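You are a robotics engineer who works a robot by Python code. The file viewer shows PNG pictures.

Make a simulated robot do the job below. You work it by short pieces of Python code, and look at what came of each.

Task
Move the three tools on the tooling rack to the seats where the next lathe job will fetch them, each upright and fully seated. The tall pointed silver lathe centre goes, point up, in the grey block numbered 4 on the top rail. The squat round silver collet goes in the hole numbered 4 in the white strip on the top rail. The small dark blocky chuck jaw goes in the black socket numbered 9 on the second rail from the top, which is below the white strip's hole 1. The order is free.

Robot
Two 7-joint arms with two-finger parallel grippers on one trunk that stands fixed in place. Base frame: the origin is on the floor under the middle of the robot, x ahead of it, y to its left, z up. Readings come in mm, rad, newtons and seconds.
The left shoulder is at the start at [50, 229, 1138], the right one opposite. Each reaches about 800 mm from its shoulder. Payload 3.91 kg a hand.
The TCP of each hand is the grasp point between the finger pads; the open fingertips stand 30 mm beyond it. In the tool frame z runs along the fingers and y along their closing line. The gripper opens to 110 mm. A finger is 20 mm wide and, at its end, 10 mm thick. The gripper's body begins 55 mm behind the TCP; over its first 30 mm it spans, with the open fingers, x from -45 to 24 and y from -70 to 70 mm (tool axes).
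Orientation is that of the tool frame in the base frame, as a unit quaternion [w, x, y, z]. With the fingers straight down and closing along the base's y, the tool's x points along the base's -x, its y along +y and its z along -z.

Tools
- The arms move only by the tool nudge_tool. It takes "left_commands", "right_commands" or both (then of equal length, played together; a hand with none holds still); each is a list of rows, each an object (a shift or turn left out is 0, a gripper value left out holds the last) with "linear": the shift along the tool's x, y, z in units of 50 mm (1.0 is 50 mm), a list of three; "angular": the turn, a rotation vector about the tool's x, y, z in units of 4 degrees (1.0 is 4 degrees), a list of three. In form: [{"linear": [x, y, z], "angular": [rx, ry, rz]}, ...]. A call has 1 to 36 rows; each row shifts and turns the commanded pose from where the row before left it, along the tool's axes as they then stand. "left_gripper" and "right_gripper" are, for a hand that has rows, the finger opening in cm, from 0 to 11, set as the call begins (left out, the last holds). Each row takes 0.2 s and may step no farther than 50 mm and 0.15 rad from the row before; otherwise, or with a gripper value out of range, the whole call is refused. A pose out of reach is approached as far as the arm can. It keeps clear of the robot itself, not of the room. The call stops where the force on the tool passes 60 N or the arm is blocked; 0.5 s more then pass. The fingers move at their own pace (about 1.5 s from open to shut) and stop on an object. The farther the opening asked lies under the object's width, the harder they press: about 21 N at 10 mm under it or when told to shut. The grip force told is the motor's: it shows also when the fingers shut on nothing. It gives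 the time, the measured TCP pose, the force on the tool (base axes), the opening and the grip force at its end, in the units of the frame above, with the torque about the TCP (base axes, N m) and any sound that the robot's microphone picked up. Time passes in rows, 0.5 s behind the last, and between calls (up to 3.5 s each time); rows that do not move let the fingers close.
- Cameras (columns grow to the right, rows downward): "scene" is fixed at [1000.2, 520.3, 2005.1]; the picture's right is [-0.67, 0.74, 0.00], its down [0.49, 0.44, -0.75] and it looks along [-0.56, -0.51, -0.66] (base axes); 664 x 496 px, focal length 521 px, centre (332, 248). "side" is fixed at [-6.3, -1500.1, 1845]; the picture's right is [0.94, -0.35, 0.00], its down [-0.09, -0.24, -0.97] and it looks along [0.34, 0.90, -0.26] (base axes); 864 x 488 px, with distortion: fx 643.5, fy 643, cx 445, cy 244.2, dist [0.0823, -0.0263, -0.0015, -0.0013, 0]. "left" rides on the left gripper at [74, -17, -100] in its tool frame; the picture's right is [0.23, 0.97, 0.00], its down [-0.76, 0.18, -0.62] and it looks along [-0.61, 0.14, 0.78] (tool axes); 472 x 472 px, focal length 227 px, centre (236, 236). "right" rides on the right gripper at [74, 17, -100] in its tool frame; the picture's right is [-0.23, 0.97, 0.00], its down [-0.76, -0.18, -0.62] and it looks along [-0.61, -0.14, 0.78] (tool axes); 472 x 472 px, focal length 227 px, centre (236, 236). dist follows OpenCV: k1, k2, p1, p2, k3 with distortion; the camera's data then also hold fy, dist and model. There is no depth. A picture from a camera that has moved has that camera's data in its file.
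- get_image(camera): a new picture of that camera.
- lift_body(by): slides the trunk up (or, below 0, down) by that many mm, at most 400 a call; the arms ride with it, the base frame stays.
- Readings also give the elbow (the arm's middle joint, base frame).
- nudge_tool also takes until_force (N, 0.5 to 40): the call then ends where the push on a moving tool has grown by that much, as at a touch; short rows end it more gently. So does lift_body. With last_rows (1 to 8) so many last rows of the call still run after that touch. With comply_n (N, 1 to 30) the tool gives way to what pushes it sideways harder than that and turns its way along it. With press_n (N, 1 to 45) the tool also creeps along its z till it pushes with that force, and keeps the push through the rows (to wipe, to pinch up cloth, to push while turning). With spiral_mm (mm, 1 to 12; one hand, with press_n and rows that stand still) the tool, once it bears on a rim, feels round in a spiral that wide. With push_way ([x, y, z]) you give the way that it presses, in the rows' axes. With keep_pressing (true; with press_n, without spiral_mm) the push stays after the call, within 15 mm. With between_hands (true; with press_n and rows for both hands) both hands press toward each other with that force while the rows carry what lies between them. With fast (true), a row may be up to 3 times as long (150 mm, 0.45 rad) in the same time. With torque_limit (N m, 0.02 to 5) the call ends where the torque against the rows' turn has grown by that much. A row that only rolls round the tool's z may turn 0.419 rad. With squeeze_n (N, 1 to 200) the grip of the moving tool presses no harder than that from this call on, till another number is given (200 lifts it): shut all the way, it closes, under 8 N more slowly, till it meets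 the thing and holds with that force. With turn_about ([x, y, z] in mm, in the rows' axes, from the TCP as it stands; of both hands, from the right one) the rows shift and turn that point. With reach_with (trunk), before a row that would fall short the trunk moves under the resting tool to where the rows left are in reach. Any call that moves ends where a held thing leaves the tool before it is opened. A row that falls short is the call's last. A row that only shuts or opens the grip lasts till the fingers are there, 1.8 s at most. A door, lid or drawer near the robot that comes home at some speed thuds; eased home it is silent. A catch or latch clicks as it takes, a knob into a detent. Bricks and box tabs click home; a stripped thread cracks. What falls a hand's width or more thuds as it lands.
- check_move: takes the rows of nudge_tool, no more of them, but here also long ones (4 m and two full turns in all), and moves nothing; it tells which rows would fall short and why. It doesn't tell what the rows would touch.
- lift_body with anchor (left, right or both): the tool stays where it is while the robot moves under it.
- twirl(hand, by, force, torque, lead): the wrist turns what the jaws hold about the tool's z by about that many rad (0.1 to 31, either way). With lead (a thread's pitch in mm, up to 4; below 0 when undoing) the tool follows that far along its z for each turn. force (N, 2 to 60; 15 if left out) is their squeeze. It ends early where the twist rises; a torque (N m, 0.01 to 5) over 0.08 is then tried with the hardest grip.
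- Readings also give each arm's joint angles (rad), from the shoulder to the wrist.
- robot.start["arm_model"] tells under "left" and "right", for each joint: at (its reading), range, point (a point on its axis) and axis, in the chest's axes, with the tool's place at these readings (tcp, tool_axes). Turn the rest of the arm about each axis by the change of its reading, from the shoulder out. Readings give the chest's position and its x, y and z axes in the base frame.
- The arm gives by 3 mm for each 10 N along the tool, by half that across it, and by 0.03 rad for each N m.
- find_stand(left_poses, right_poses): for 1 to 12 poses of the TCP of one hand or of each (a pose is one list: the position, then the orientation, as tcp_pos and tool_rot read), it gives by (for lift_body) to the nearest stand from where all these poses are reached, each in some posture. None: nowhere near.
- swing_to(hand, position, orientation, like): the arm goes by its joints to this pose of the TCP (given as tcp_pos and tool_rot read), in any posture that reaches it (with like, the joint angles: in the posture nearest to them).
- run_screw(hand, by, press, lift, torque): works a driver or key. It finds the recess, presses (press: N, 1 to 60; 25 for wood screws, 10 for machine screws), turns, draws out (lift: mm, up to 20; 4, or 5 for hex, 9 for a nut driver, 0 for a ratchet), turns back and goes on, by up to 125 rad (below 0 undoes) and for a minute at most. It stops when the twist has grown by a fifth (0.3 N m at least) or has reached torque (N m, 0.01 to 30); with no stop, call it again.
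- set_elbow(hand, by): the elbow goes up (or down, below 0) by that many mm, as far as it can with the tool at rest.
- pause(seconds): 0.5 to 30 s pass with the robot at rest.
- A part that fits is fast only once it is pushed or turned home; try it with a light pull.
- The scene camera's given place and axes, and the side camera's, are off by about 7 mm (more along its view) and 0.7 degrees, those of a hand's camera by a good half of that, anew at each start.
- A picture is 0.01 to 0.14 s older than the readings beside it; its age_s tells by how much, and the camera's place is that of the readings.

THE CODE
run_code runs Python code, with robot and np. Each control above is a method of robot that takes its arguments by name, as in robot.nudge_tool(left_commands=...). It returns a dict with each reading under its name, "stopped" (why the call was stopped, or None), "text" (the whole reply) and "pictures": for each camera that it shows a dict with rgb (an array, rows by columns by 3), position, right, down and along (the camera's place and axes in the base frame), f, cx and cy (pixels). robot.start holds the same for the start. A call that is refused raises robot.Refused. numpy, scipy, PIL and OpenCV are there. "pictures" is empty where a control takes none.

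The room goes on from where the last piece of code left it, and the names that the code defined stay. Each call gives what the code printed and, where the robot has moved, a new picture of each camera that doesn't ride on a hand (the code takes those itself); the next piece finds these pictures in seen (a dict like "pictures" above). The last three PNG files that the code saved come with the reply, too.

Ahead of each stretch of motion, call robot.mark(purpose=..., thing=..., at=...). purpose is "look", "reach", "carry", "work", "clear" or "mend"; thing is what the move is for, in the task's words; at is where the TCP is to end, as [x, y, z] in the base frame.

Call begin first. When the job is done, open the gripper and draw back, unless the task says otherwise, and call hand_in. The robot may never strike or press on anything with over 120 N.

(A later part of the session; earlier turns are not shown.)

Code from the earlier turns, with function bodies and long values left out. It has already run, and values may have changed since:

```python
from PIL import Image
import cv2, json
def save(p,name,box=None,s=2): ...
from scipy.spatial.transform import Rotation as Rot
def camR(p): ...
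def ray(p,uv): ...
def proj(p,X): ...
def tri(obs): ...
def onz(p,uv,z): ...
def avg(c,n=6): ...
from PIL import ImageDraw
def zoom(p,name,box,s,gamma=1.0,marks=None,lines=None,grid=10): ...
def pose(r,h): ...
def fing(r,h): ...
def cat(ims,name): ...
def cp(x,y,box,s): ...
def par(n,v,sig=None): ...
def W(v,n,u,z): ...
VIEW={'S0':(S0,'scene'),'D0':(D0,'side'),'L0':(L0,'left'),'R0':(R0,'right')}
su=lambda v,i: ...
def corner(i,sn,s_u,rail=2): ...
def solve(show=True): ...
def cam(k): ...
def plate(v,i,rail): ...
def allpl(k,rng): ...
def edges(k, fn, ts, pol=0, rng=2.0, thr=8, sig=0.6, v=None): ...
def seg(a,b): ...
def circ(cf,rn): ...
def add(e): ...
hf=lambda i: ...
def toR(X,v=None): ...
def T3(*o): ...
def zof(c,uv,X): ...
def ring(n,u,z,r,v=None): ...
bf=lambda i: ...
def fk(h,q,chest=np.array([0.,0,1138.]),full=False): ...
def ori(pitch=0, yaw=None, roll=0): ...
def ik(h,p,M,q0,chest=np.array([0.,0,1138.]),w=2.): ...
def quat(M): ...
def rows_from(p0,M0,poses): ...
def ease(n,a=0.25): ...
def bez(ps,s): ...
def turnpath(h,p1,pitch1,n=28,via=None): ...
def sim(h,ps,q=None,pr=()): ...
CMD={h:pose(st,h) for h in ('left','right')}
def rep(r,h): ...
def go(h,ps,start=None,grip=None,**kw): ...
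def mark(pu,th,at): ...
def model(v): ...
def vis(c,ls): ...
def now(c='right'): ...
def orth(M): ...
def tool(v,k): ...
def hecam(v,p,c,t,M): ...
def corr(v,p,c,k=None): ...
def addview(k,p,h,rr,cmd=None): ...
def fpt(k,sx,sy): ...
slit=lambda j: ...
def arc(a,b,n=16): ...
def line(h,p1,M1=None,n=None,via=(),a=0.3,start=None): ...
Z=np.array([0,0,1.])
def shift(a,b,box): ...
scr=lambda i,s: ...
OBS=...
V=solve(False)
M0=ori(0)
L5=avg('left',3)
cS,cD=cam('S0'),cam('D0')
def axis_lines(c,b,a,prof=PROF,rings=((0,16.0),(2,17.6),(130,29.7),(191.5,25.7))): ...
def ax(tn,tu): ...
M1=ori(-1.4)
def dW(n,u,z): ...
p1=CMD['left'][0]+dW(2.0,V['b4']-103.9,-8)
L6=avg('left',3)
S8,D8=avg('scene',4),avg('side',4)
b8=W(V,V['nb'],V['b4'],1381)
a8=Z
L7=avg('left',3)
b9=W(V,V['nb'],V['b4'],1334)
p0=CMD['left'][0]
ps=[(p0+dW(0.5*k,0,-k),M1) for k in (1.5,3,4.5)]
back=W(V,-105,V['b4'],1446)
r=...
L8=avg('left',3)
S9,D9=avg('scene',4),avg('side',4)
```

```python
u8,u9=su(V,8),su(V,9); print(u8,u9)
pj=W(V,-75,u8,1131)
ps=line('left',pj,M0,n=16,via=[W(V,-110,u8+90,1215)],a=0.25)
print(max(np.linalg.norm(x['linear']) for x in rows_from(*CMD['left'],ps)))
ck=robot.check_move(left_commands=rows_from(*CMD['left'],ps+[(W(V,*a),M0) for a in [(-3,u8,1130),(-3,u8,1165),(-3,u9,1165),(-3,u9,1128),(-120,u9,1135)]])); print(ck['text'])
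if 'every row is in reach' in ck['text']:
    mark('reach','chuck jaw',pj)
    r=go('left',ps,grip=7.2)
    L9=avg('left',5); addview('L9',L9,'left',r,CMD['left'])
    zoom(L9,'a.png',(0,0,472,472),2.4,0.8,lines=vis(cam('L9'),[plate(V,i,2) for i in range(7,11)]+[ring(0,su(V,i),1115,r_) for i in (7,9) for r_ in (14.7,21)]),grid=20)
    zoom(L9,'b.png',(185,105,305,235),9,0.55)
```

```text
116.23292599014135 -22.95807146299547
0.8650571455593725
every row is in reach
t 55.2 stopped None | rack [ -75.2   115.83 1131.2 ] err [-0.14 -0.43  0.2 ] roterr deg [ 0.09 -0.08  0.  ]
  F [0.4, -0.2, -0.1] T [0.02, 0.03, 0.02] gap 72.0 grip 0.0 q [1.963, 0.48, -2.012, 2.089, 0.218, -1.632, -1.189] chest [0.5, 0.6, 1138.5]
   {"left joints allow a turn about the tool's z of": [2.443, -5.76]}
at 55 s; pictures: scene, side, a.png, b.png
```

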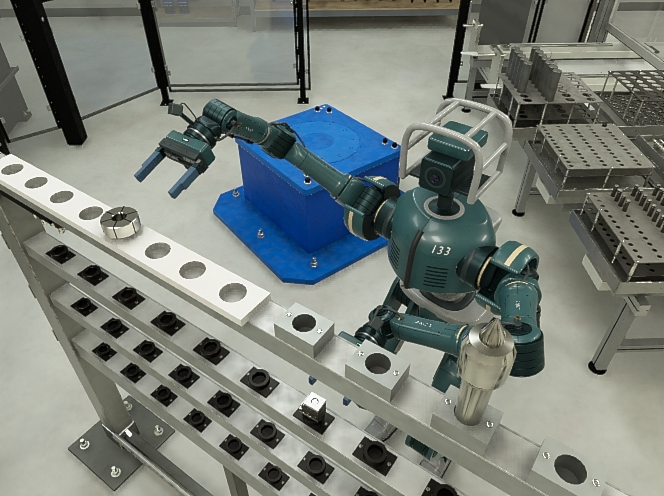

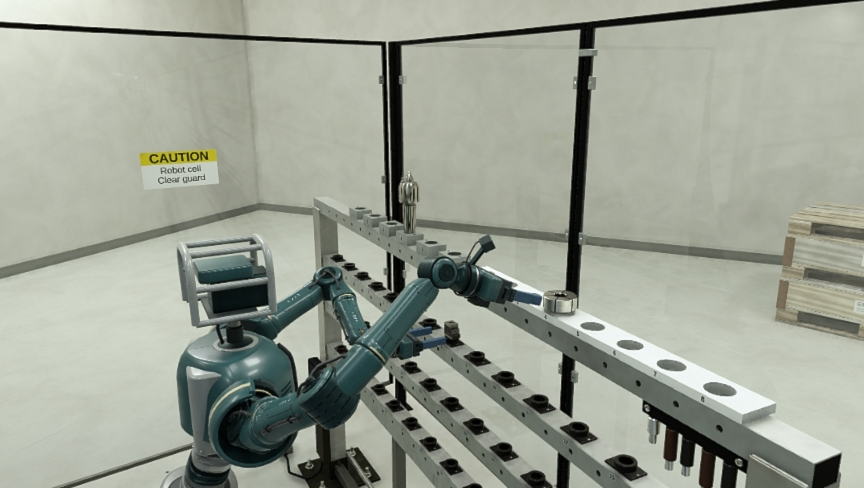

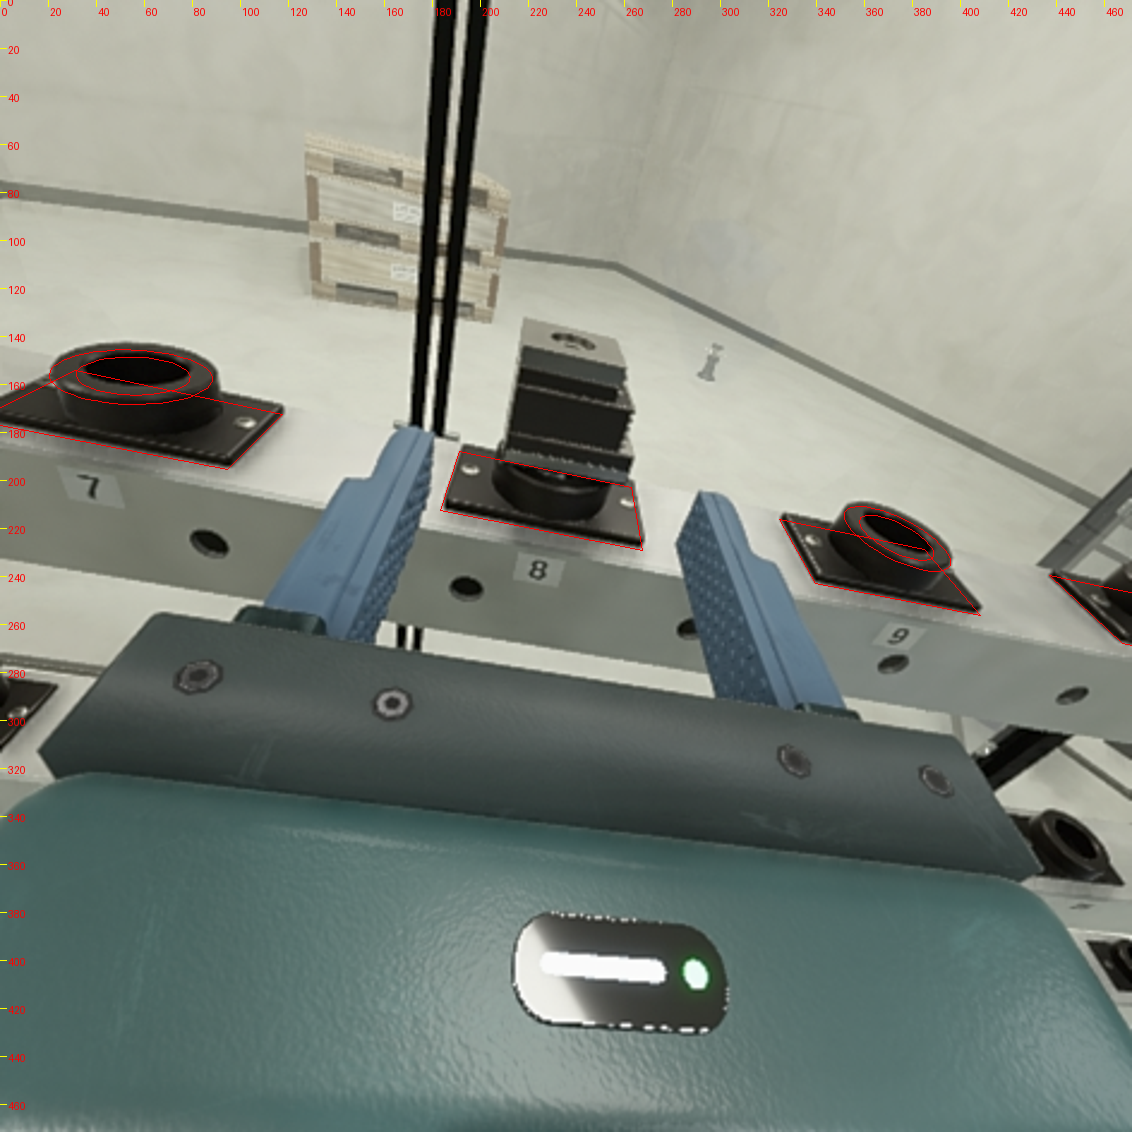

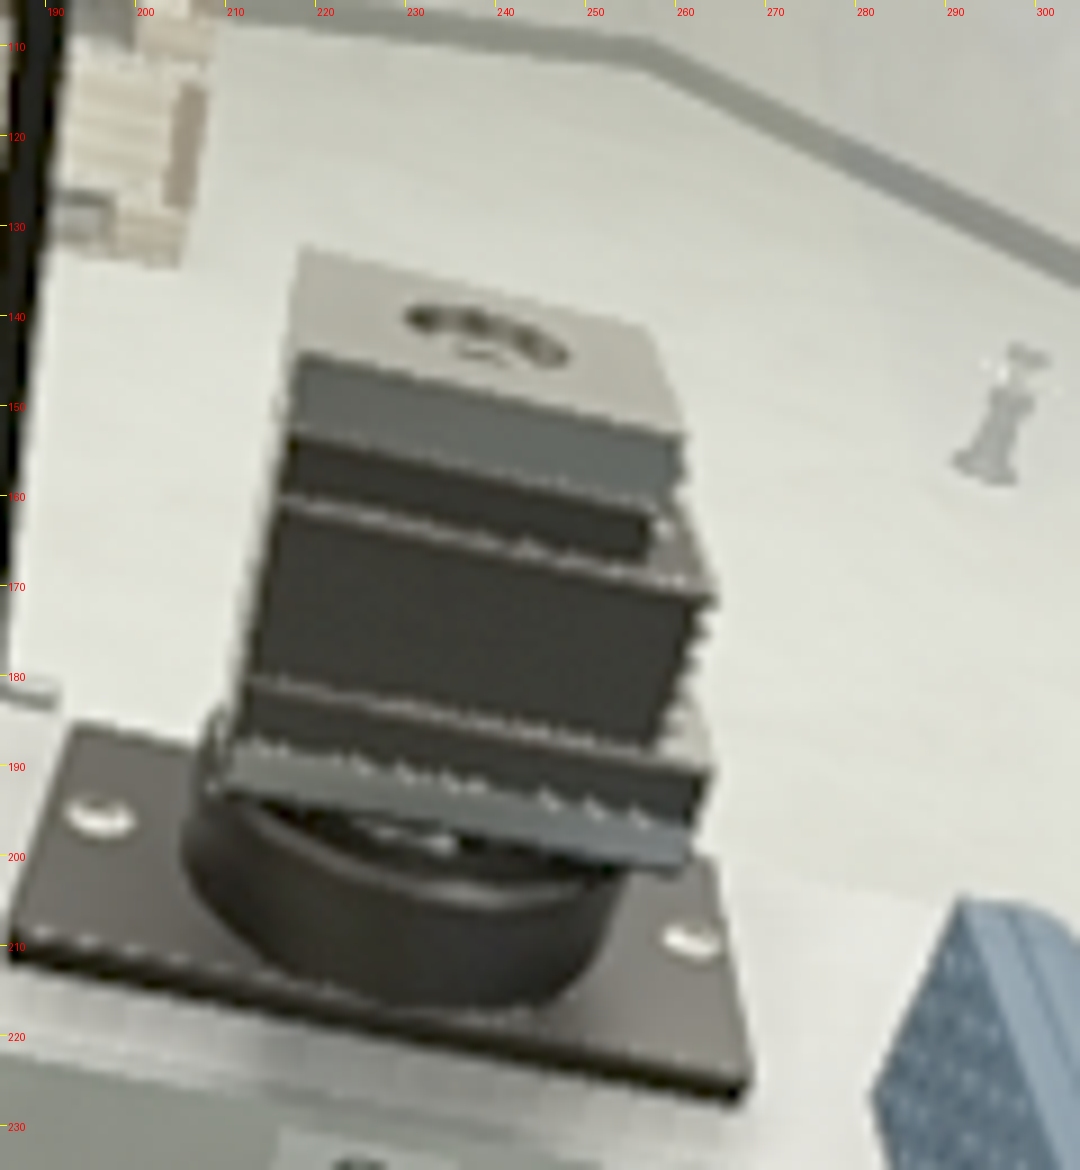

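```python
par('zk',1115.5);par('ri',14.7);par('ps',28);par('psz',1103);V.update(zk=1115.5,ri=14.7)
psc=lambda i,s:(lambda v:W(v,0,su(v,i)+s*v['ps'],v['psz']))
OBS+=[('L9',psc(8,1),(196.1,195.6),.5),('L9',psc(8,-1),(261.9,209.4),.5),('L9',psc(7,-1),(245.5/2.4,422.5/2.4),.6),('L9',psc(9,1),(812.5/2.4,540.5/2.4),.6),
('S0',psc(8,1),(325.9,423.6),.5),('S0',psc(7,1),(210+1074/6,275+1133/6),.5),('S0',psc(7,-1),(210+905/6,275+1026/6),.5),('S0',psc(9,1),(210+364/6,275+680/6),.5)]
V=solve(False); print({k:round(float(V[k]),2) for k in ['x0','yaw','s9','pitch','ps','psz','z2']},[(proj(cam(k),f(V))-uv).round(1) for k,f,uv,s in OBS[-8:]])
c9=cam('L9');cS,cD=cam('S0'),cam('D0')
t,M=tool(V,'L9'); off=t-CMD['left'][0]; print('tool-cmd',off,np.degrees(Rot.from_matrix(M@CMD['left'][1].T).as_rotvec()))
for a,b in [((218.2,132),(318.3,411)),((256.8,141.3),(303.5,402.8)),((261.2,153),(311.6,391.5)),((217.9,144),(326.3,399.3))]: print(T3((c9,a),(cS,b)))
def onn(c,uv,n):
    o,d=ray(c,uv); a=toR(o); b=toR(o+d)-a; return a+b*(n-a[0])/b[0]
for uv in [(217.9,144),(261.2,153),(260,161.5),(216.5,152.8),(215.5,161),(264.8,171),(258,188.5),(264.2,190.6),(260.8,201.8),(212.3,181),(210,192.3)]: print(uv,onn(c9,uv,-15.5))
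# rectified view of the front face
us=np.linspace(150,80,700); zs=np.linspace(1170,1100,700); UU,ZZ=np.meshgrid(us,zs)
q=proj(c9,W(V,-15.5,UU,ZZ).reshape(-1,3)).reshape(700,700,2).astype(np.float32)-.5
im=cv2.remap(L9['rgb'],q[...,0],q[...,1],cv2.INTER_CUBIC); im=Image.fromarray((255*(im/255.)**.55).astype(np.uint8)); d=ImageDraw.Draw(im)
for k in range(0,700,100): d.text((k+2,2),str(150-k//10),fill='red'); d.text((2,k+12),str(1170-k//10),fill='red'); d.line([(k,0),(k,700)],fill=(255,255,0)); d.line([(0,k),(700,k)],fill=(255,255,0))
im.save('a.png')
```

```text
{'x0': 634.71, 'yaw': 8.0, 's9': -23.11, 'pitch': 139.12, 'ps': 30.39, 'psz': 1104.62, 'z2': 1100.78} [array([-0.2,  0.1]), array([-0.1, -0.1]), array([-0.3,  0.2]), array([0.5, 0.1]), array([0.5, 0.1]), array([0.2, 0.2]), array([-0.1, -0.2]), array([ 0.1, -0.2])]
tool-cmd [-1.23  0.46 -0.59] [-0.   -0.01  0.04]
(array([  12.92,  137.48, 1157.48]), [array([-0.5,  0.1]), array([-0.2, -0.1])])
(array([  14.89,  105.07, 1157.41]), [array([ 0., -0.]), array([0., 0.])])
(array([ -13.17,  103.41, 1157.77]), [array([ 0.7, -0.1]), array([0.2, 0.2])])
(array([ -15.77,  135.46, 1157.29]), [array([ 0., -0.]), array([0., 0.])])
(217.9, 144) [ -15.5   135.47 1157.21]
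(261.2, 153) [ -15.5   104.34 1158.25]
(260, 161.5) [ -15.5   103.36 1152.18]
(216.5, 152.8) [ -15.5   135.33 1151.02]
(215.5, 161) [ -15.5   134.98 1145.03]
(264.8, 171) [ -15.5    97.73 1146.11]
(258, 188.5) [ -15.5    98.52 1131.16]
(264.2, 190.6) [ -15.5    93.21 1130.55]
(260.8, 201.8) [ -15.5    92.81 1120.22]
(212.3, 181) [ -15.5   134.63 1129.07]
(210, 192.3) [ -15.5   134.79 1119.11]
at 55 s; pictures: a.png
```

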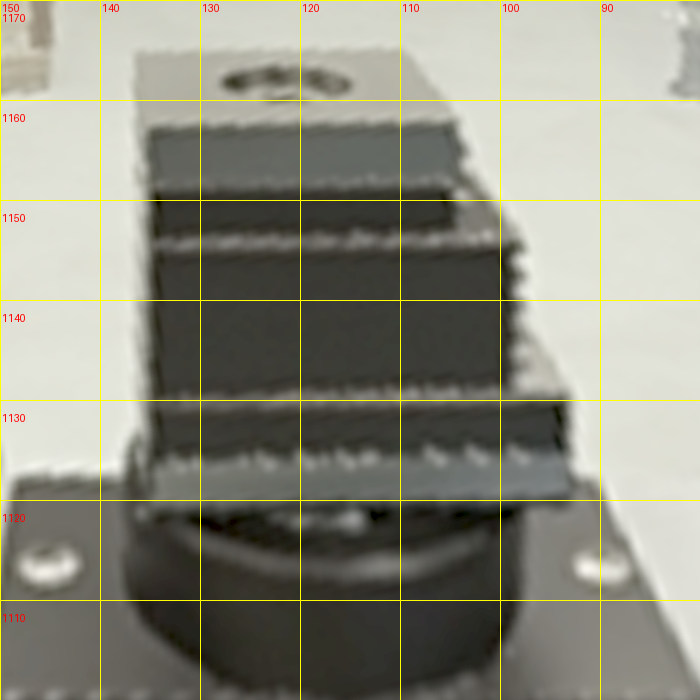

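```python
Mj=ori(0,V['yaw']+3.7)
GJ=W(V,-0.5,115.4,1129.2)-4*Mj[:,2]-off*0.8
mark('reach','chuck jaw',GJ)
r=go('left',line('left',GJ,Mj,6))
if not r['stopped'] and np.linalg.norm(r['left_wrist_force'])<3:
    r=go('left',[CMD['left']],grip=0)
L10=avg('left',4); addview('L10',L10,'left',r,CMD['left'])
zoom(L10,'a.png',(0,100,472,400),3.4,0.7,lines=vis(cam('L10'),[ring(0,su(V,i),1115.5,r_) for i in (7,9) for r_ in (14.7,21)]),grid=20)
S10,D10=avg('scene',4),avg('side',4)
cat([zoom(S10,None,(270,360,360,445),9,0.7),zoom(D10,None,(415,305,490,370),11,0.7)],'b.png')
```

```text
t 56.7 stopped None | rack [  -3.85  114.25 1129.7 ] err [-0.23 -0.43  0.03] roterr deg [ 0.  0. -0.]
  F [-0.1, 0.3, -0.6] T [-0.02, -0.02, 0.01] gap 72.0 grip 0.1 q [1.92, 0.417, -2.023, 1.805, 0.222, -1.477, -1.211] chest [0.5, 0.6, 1138.8]
   {"left joints allow a turn about the tool's z of": [2.269, -5.76]}
t 58.0 stopped None | rack [  -4.25  114.3  1129.6 ] err [-0.63 -0.43 -0.07] roterr deg [ 0.07  0.09 -0.09]
  F [0.6, 0.4, 0.1] T [0.0, 0.01, -0.01] gap 43.8 grip 21.4 q [1.92, 0.417, -2.023, 1.806, 0.222, -1.477, -1.211] chest [0.5, 0.7, 1138.7]
   {'left_mean force': [0.07, -0.16, -0.17], 'right_mean force': [-0.23, -0.23, -0.11], "left joints allow a turn about the tool's z of": [2.269, -5.76]}
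at 58 s; pictures: scene, side, a.png, b.png
```

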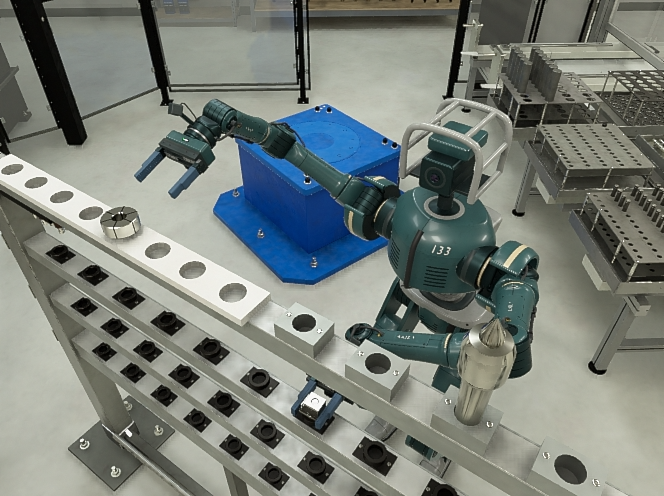

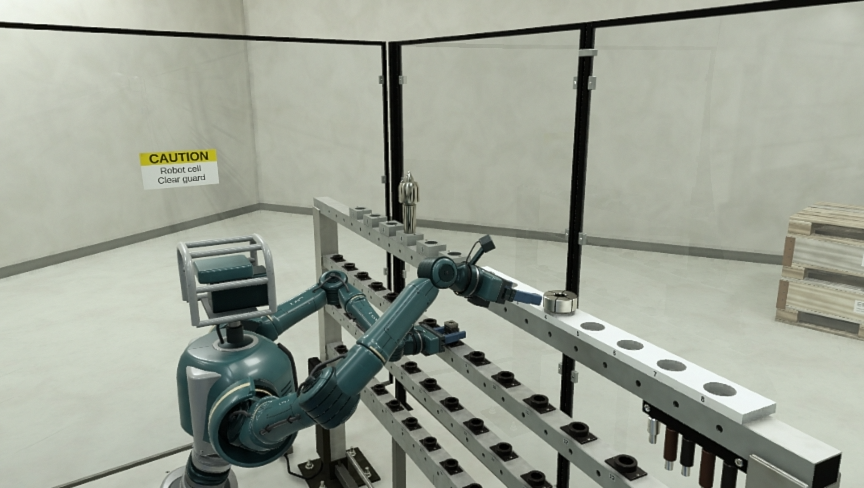

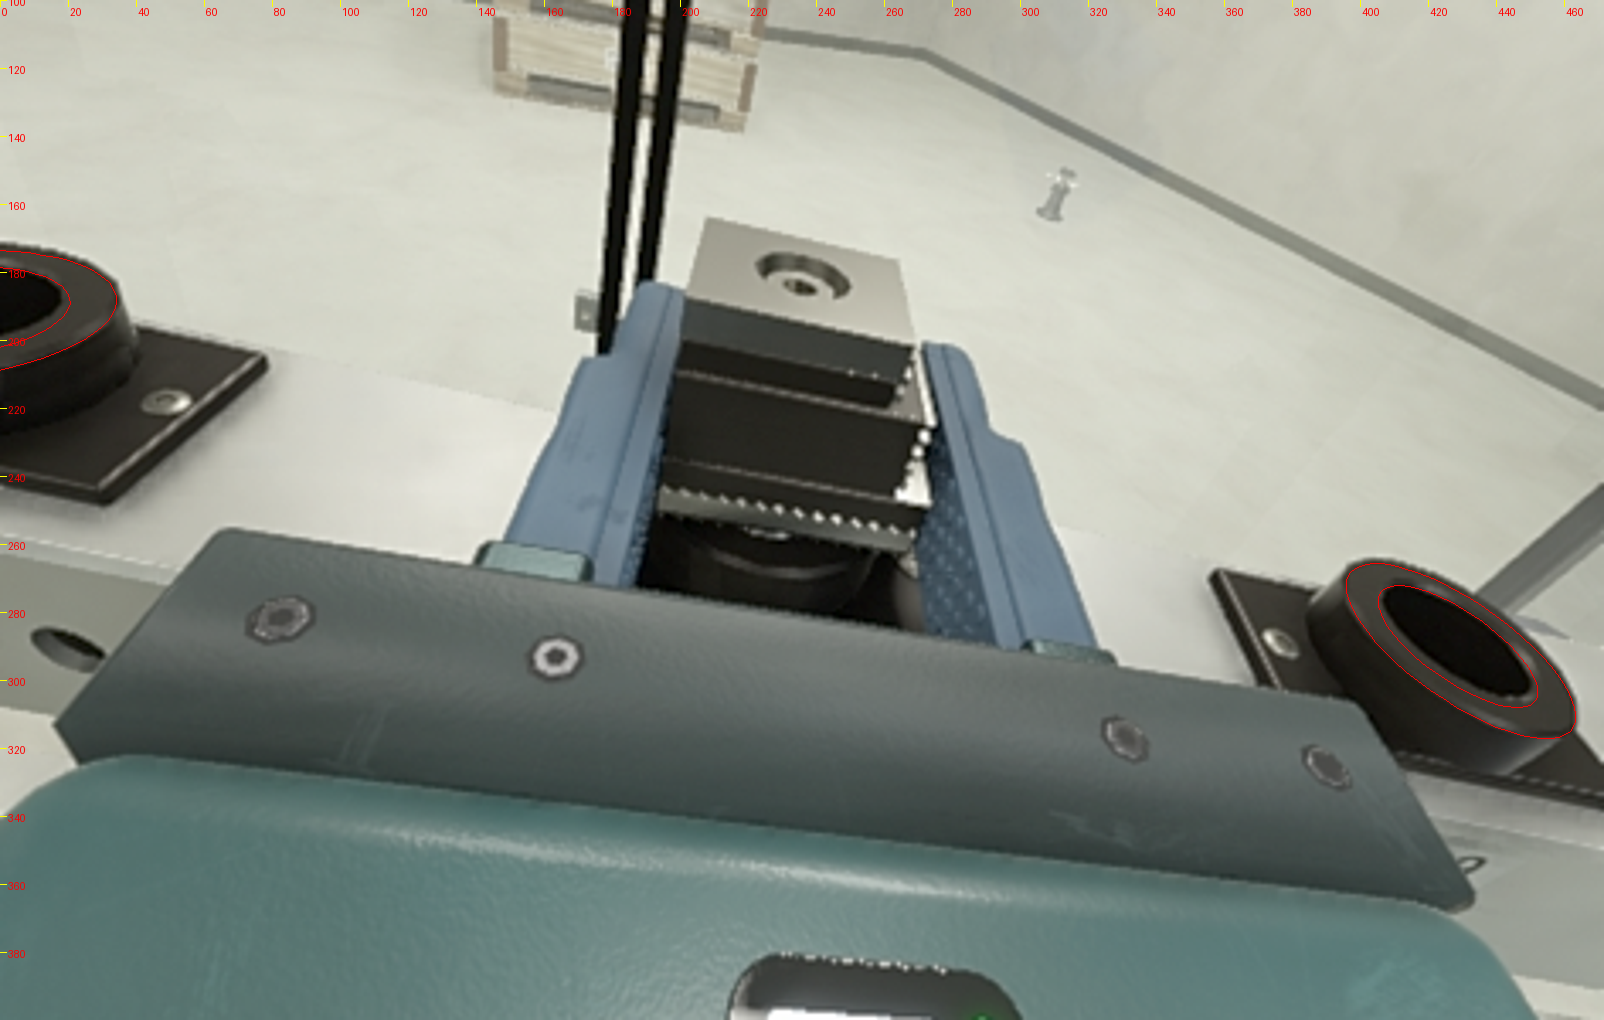

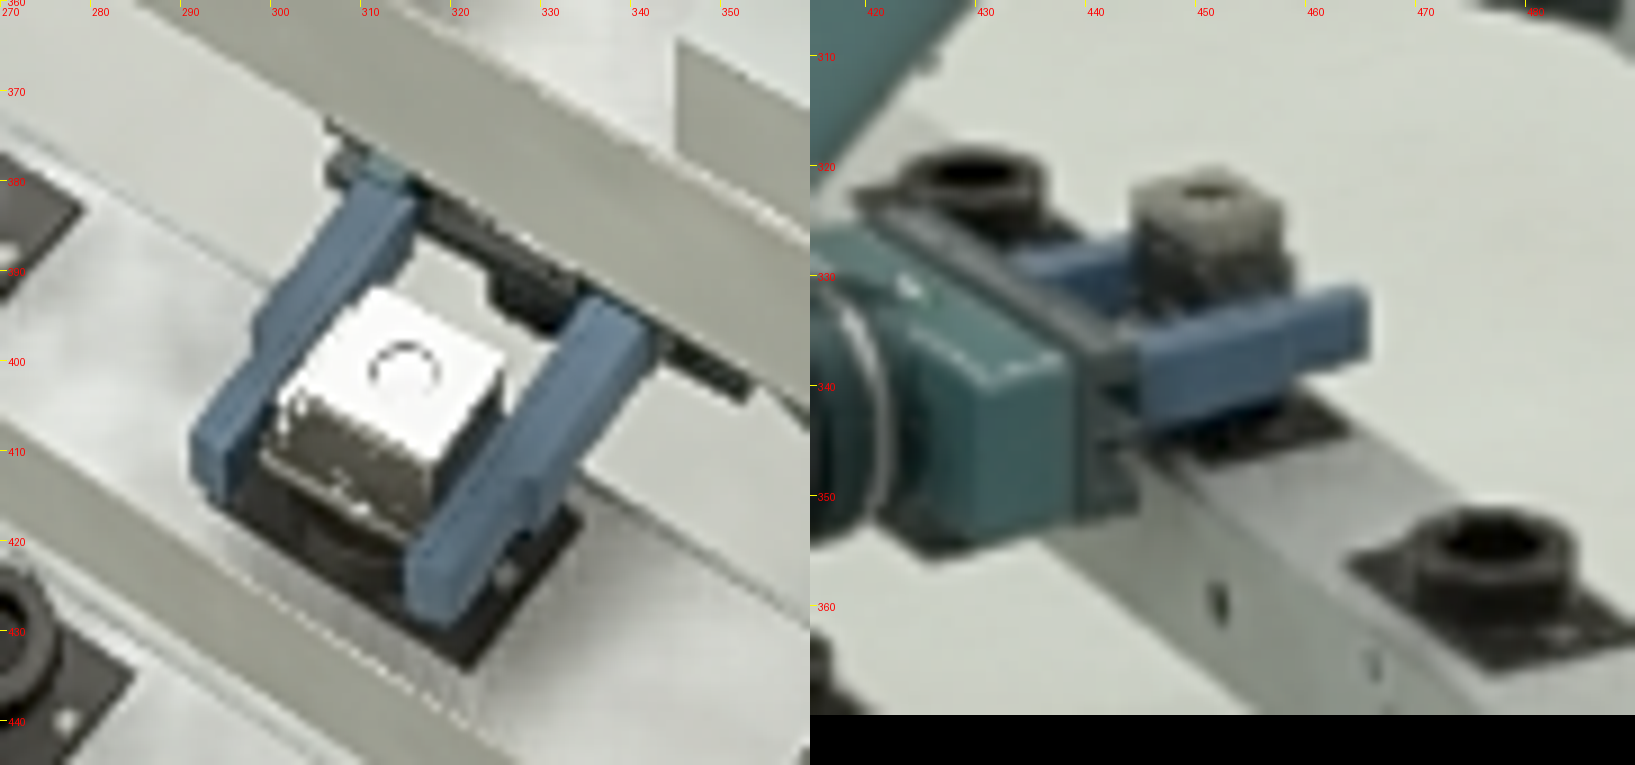

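```python
GJ9=GJ+dW(0,-V['pitch'],0)
mark('carry','chuck jaw',GJ9)
r=go('left',line('left',GJ+30*Z,n=5))
L11=avg('left',4); addview('L11',L11,'left',r,CMD['left'])
print(shift(L10,L11,(200,160,272,235)))
S11,D11=avg('scene',4),avg('side',4)
cat([zoom(L11,None,(160,150,310,300),5,0.6),zoom(D11,None,(425,295,490,365),11,0.6)],'a.png')
```

```text
t 59.3 stopped None | rack [  -4.84  114.39 1158.5 ] err [-1.23 -0.43 -1.17] roterr deg [-0.01  0.08 -0.01]
  F [0.5, -0.2, -3.8] T [-0.03, 0.03, 0.01] gap 43.8 grip 20.8 q [1.969, 0.435, -1.984, 1.808, 0.276, -1.457, -1.267] chest [0.8, 0.8, 1138.7]
   {"left joints allow a turn about the tool's z of": [2.269, -5.76]}
(array([0, 0]), 0.9985515475273132)
at 59 s; pictures: scene, side, a.png
```

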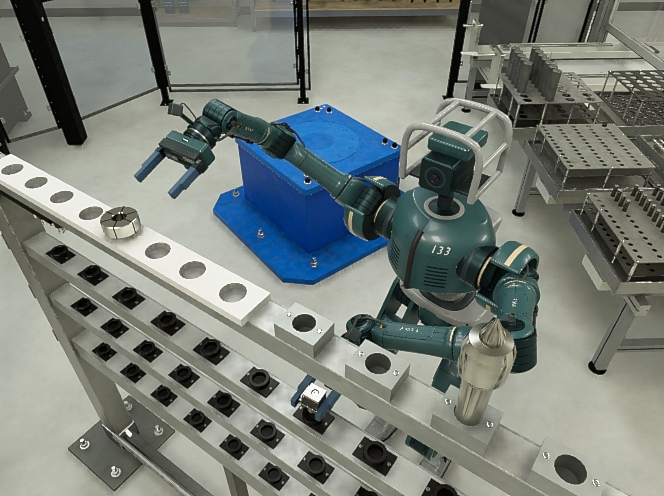

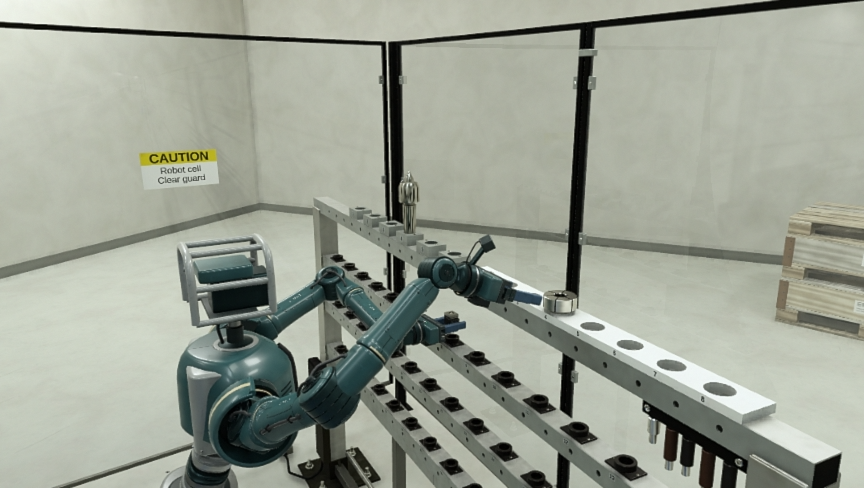

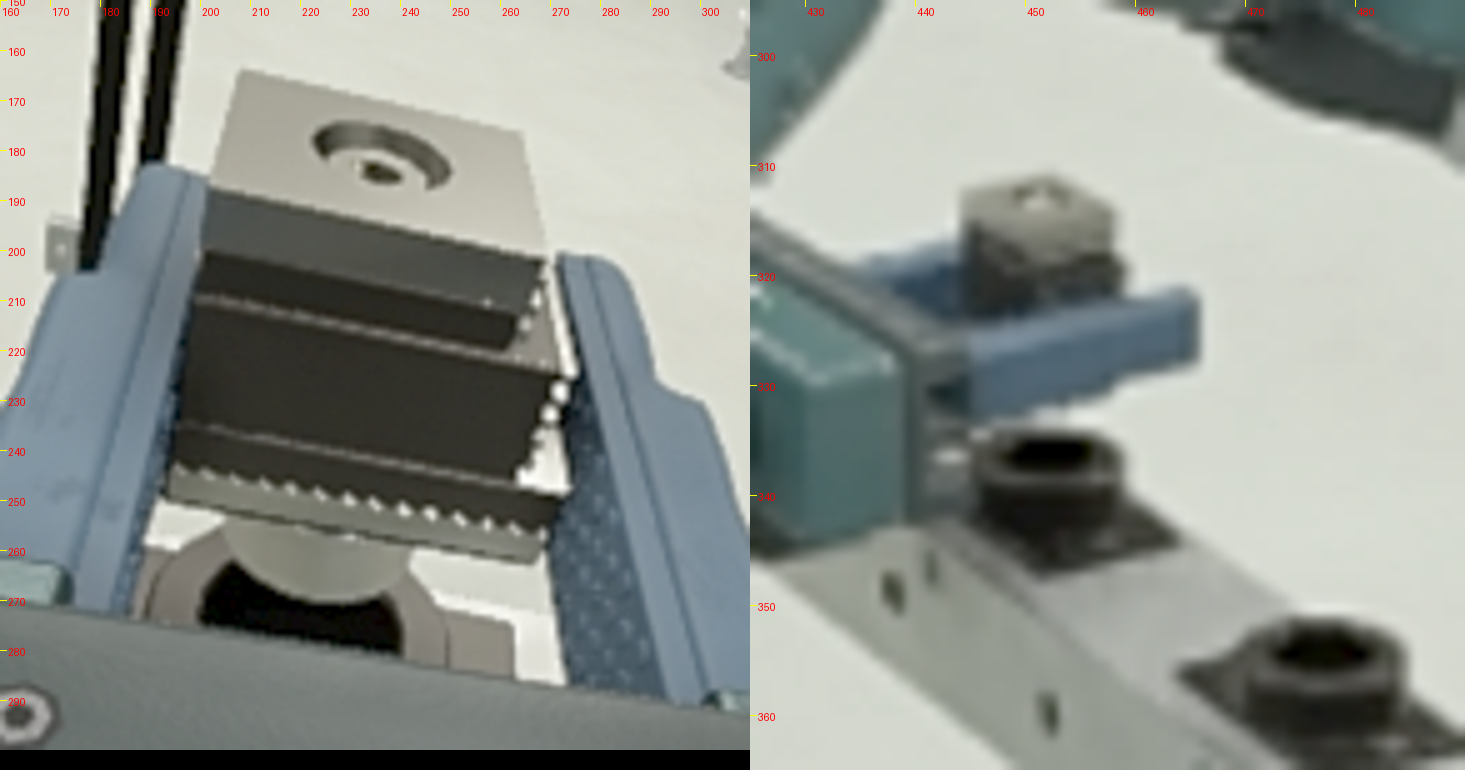

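```python
mark('carry','chuck jaw',GJ9)
r=go('left',line('left',GJ9+22*Z,n=8,via=[GJ9+31*Z+dW(0,20,0)]))
L12=avg('left',5); addview('L12',L12,'left',r,CMD['left'])
print(shift(L10,L12,(200,160,272,235)))
t10,M10=tool(V,'L10')
pegT=M10.T@(W(V,0,su(V,8),1104)-t10)
ims=[]
for k,i in (('L11',8),('L12',9)):
    t,M=tool(V,k); pg=toR(t+M@pegT); print(pg,su(V,i))
    ims.append(zoom(VIEW[k][0],None,(175,230,280,300),8.5,0.6,lines=vis(cam(k),[ring(0,su(V,i),1116,14.2),ring(0,su(V,i),1116,21),ring(*pg,12.5)])))
cat(ims,'a.png')
zoom(L12,'b.png',(0,100,472,400),3.4,0.7,lines=vis(cam('L12'),[ring(0,su(V,i),1116,r_) for i in (8,10) for r_ in (14.2,21)]),grid=20)
```

```text
t 61.2 stopped None | rack [  -3.87  -25.31 1151.3 ] err [-0.18 -0.86 -0.37] roterr deg [-0.01  0.08 -0.01]
  F [-0.5, 0.4, -3.7] T [0.03, 0.02, -0.03] gap 43.8 grip 20.2 q [1.873, 0.0, -1.918, 1.389, 0.351, -1.491, -1.3] chest [1.5, 0.2, 1139.0]
   {"left joints allow a turn about the tool's z of": [2.094, -5.236]}
(array([0, 0]), 0.998056173324585)
[   0.01  116.51 1133.6 ] 116.00480846015627
[   0.35  -23.09 1125.82] -23.110220561509223
at 61 s; pictures: scene, side, a.png, b.png
```

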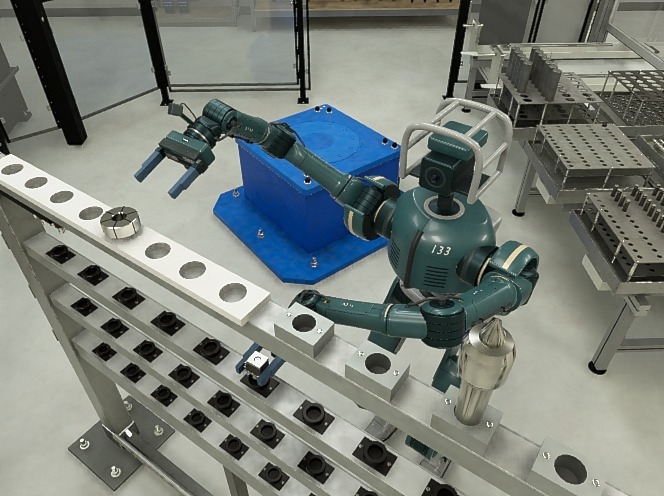

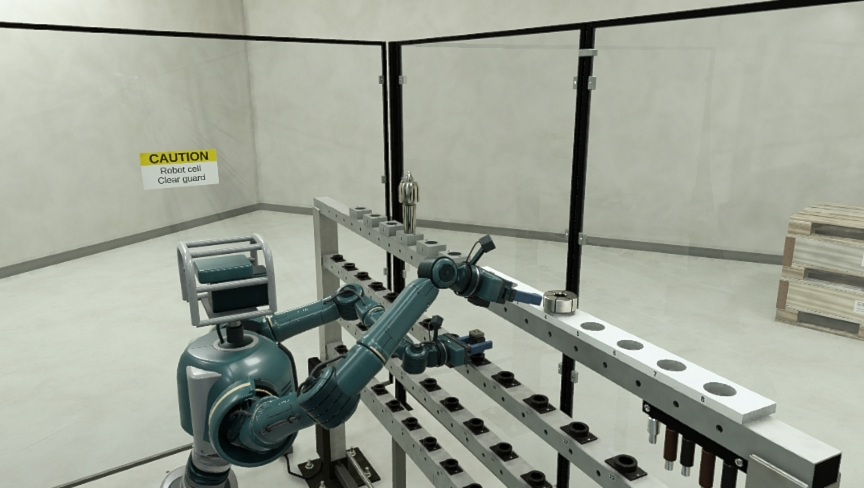

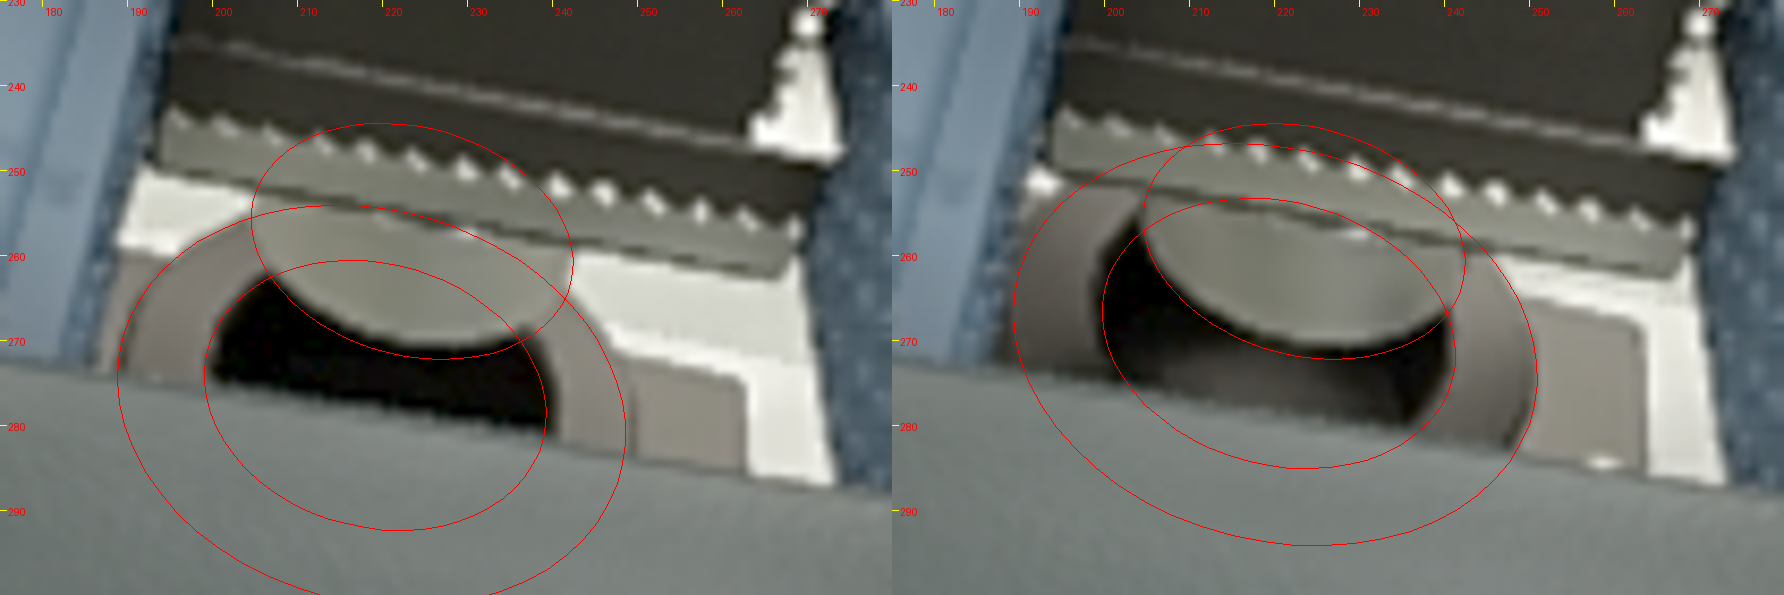

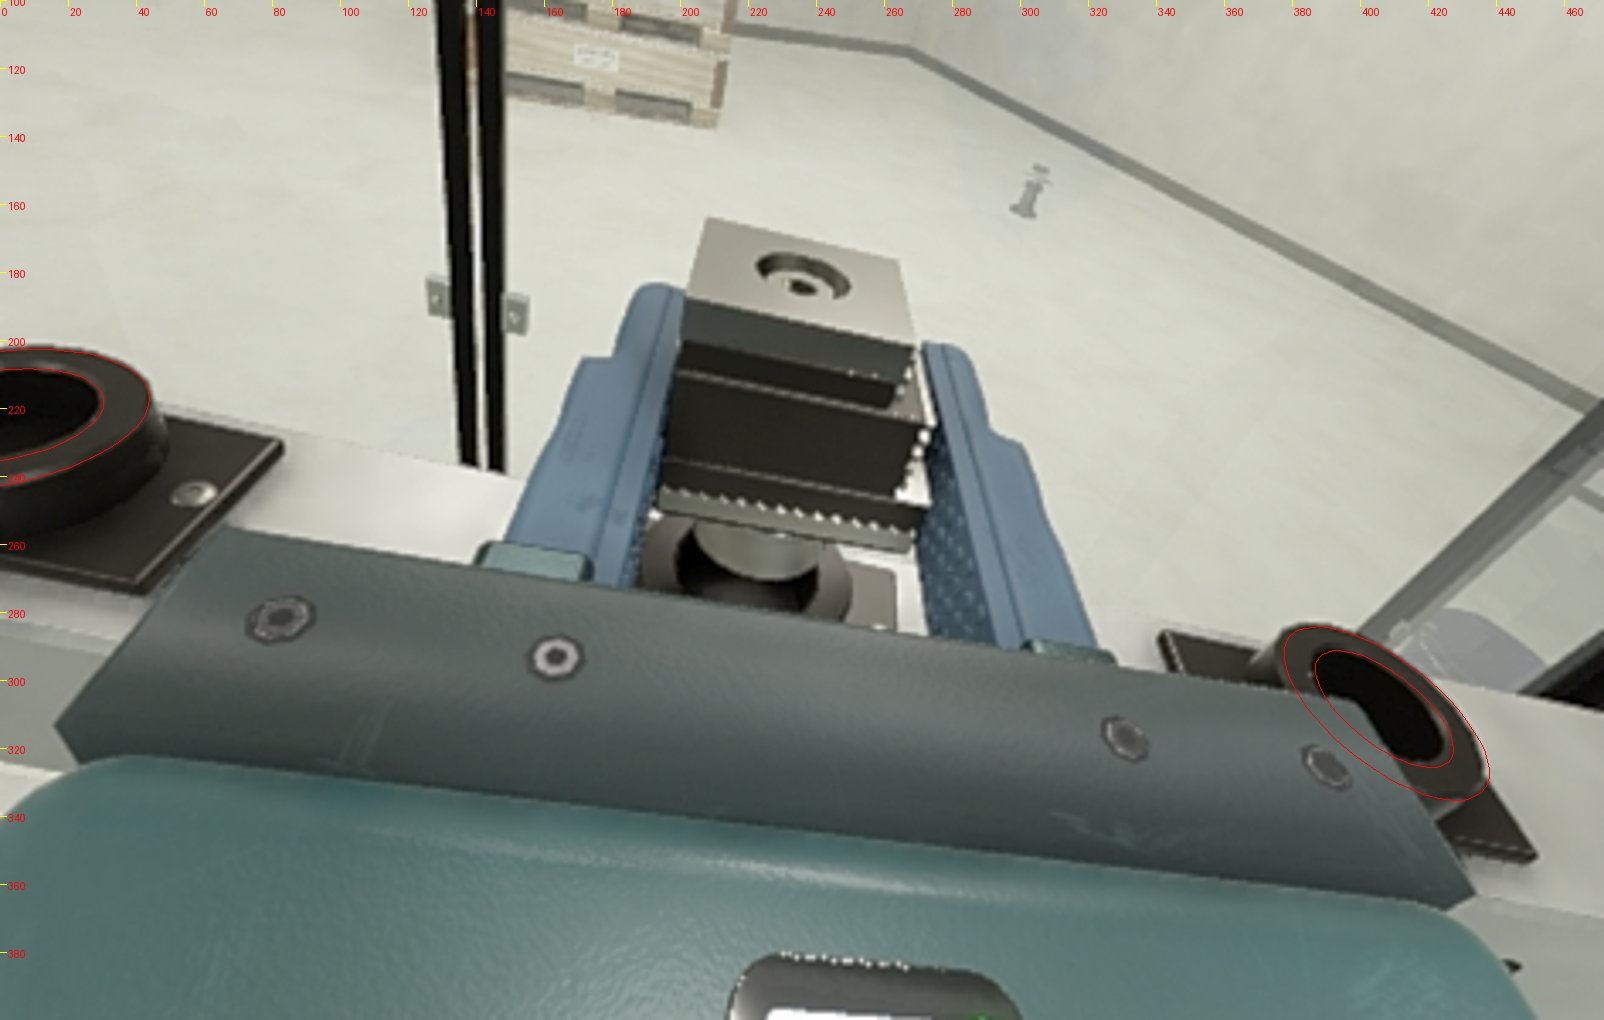

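```python
p0=CMD['left'][0]+dW(0,0.6,0)
ps=[(p0-k*Z,Mj) for k in (3,7,11,15,19,21.5,23.3)]
mark('carry','chuck jaw',ps[-1][0])
r=go('left',ps,until_force=6)
L13=avg('left',4)
print(shift(L10,L13,(200,160,272,235)))
cat([zoom(L10,None,(160,150,310,300),5.5,0.55),zoom(L13,None,(160,150,310,300),5.5,0.55)],'a.png')
```

```text
t 62.9 stopped None | rack [  -4.43  -23.51 1130.  ] err [-0.9   0.24  1.63] roterr deg [ 0.01 -0.08 -0.17]
  F [1.2, -1.0, -2.1] T [-0.03, 0.0, 0.01] gap 43.8 grip 21.0 q [1.834, -0.003, -1.941, 1.395, 0.316, -1.503, -1.265] chest [1.6, 0.2, 1139.0]
   {"left joints allow a turn about the tool's z of": [2.094, -5.236]}
(array([0, 0]), 0.9987268447875977)
at 63 s; pictures: scene, side, a.png
```

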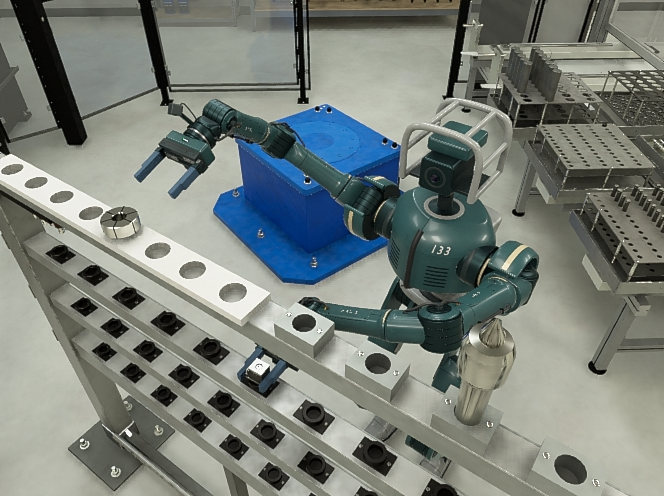

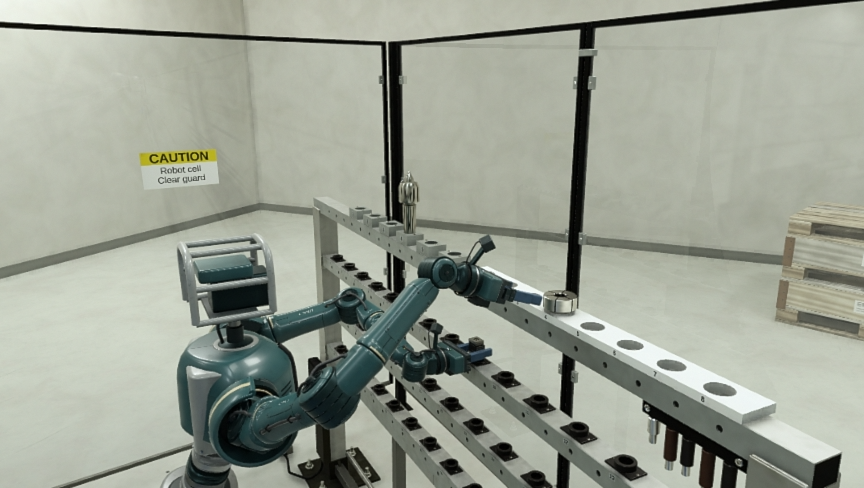

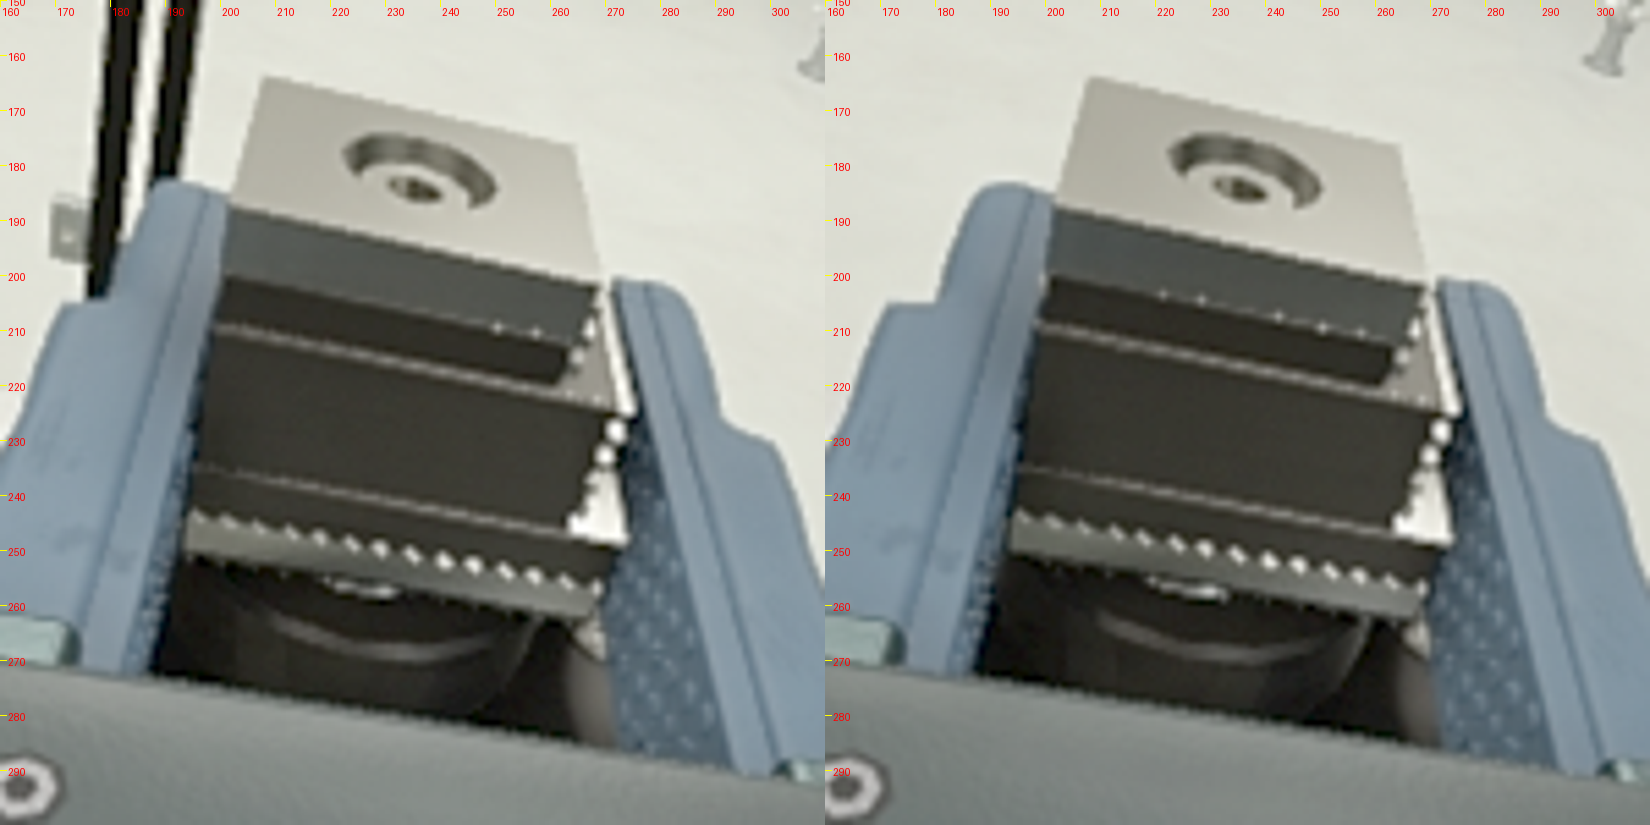

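```python
back=CMD['left'][0]-130*Mj[:,2]+10*Z
mark('clear','chuck jaw',back)
r=go('left',[CMD['left']],grip=7.5)
if r['left_finger_gap']>70:
    r=go('left',line('left',back,n=6))
L14=avg('left',4); addview('L14',L14,'left',r,CMD['left'])
R5=avg('right',3); S12,D12=avg('scene',4),avg('side',4)
top=np.array([W(V,n,u-V['pitch'],1157.5) for n,u in [(12.9,137.5),(14.9,105.1),(-13.2,103.4),(-15.8,135.5),(12.9,137.5)]])
cat([zoom(L14,None,(100,80,380,280),3.5,0.7,lines=[proj(cam('L14'),top)],grid=20),zoom(R5,None,(110,70,370,270),3.5,1.2,grid=20)],'a.png')
rg=[ring(V['ntop'],V['h4'],V['cz'],36)]; b9=W(V,V['nb'],V['b4'],1334)
zoom(S12,'b.png',(80,190,540,450),3.8,0.8,lines=[proj(cS,top)]+vis(cS,rg)+axis_lines(cS,b9,Z),grid=20)
zoom(D12,'c.png',(370,160,610,390),5,0.8,lines=[proj(cD,top)]+vis(cD,rg)+axis_lines(cD,b9,Z),grid=20)
```

```text
t 63.6 stopped None | rack [  -4.23  -24.25 1127.8 ] err [-0.6  -0.46 -0.57] roterr deg [ 0.01 -0.08 -0.01]
  F [-0.1, 0.3, -0.3] T [0.06, 0.02, 0.01] gap 75.1 grip 0.0 q [1.833, -0.003, -1.943, 1.393, 0.314, -1.501, -1.264] chest [1.2, 0.2, 1139.0]
   {'left_mean force': [0.34, -0.08, -0.48], 'right_mean force': [-0.12, -0.12, -0.2], "left joints allow a turn about the tool's z of": [2.094, -5.236]}
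t 65.2 stopped None | rack [-134.77  -31.96 1138.  ] err [-1.5   0.1  -0.37] roterr deg [ 0.01 -0.08 -0.01]
  F [0.6, -0.1, 0.4] T [-0.02, 0.01, 0.0] gap 75.1 grip 0.1 q [1.902, -0.045, -1.854, 1.775, 0.407, -1.902, -1.204] chest [0.3, -0.9, 1137.4]
   {"left joints allow a turn about the tool's z of": [2.269, -5.411]}
at 65 s; pictures: scene, side, a.png, b.png, c.png
```

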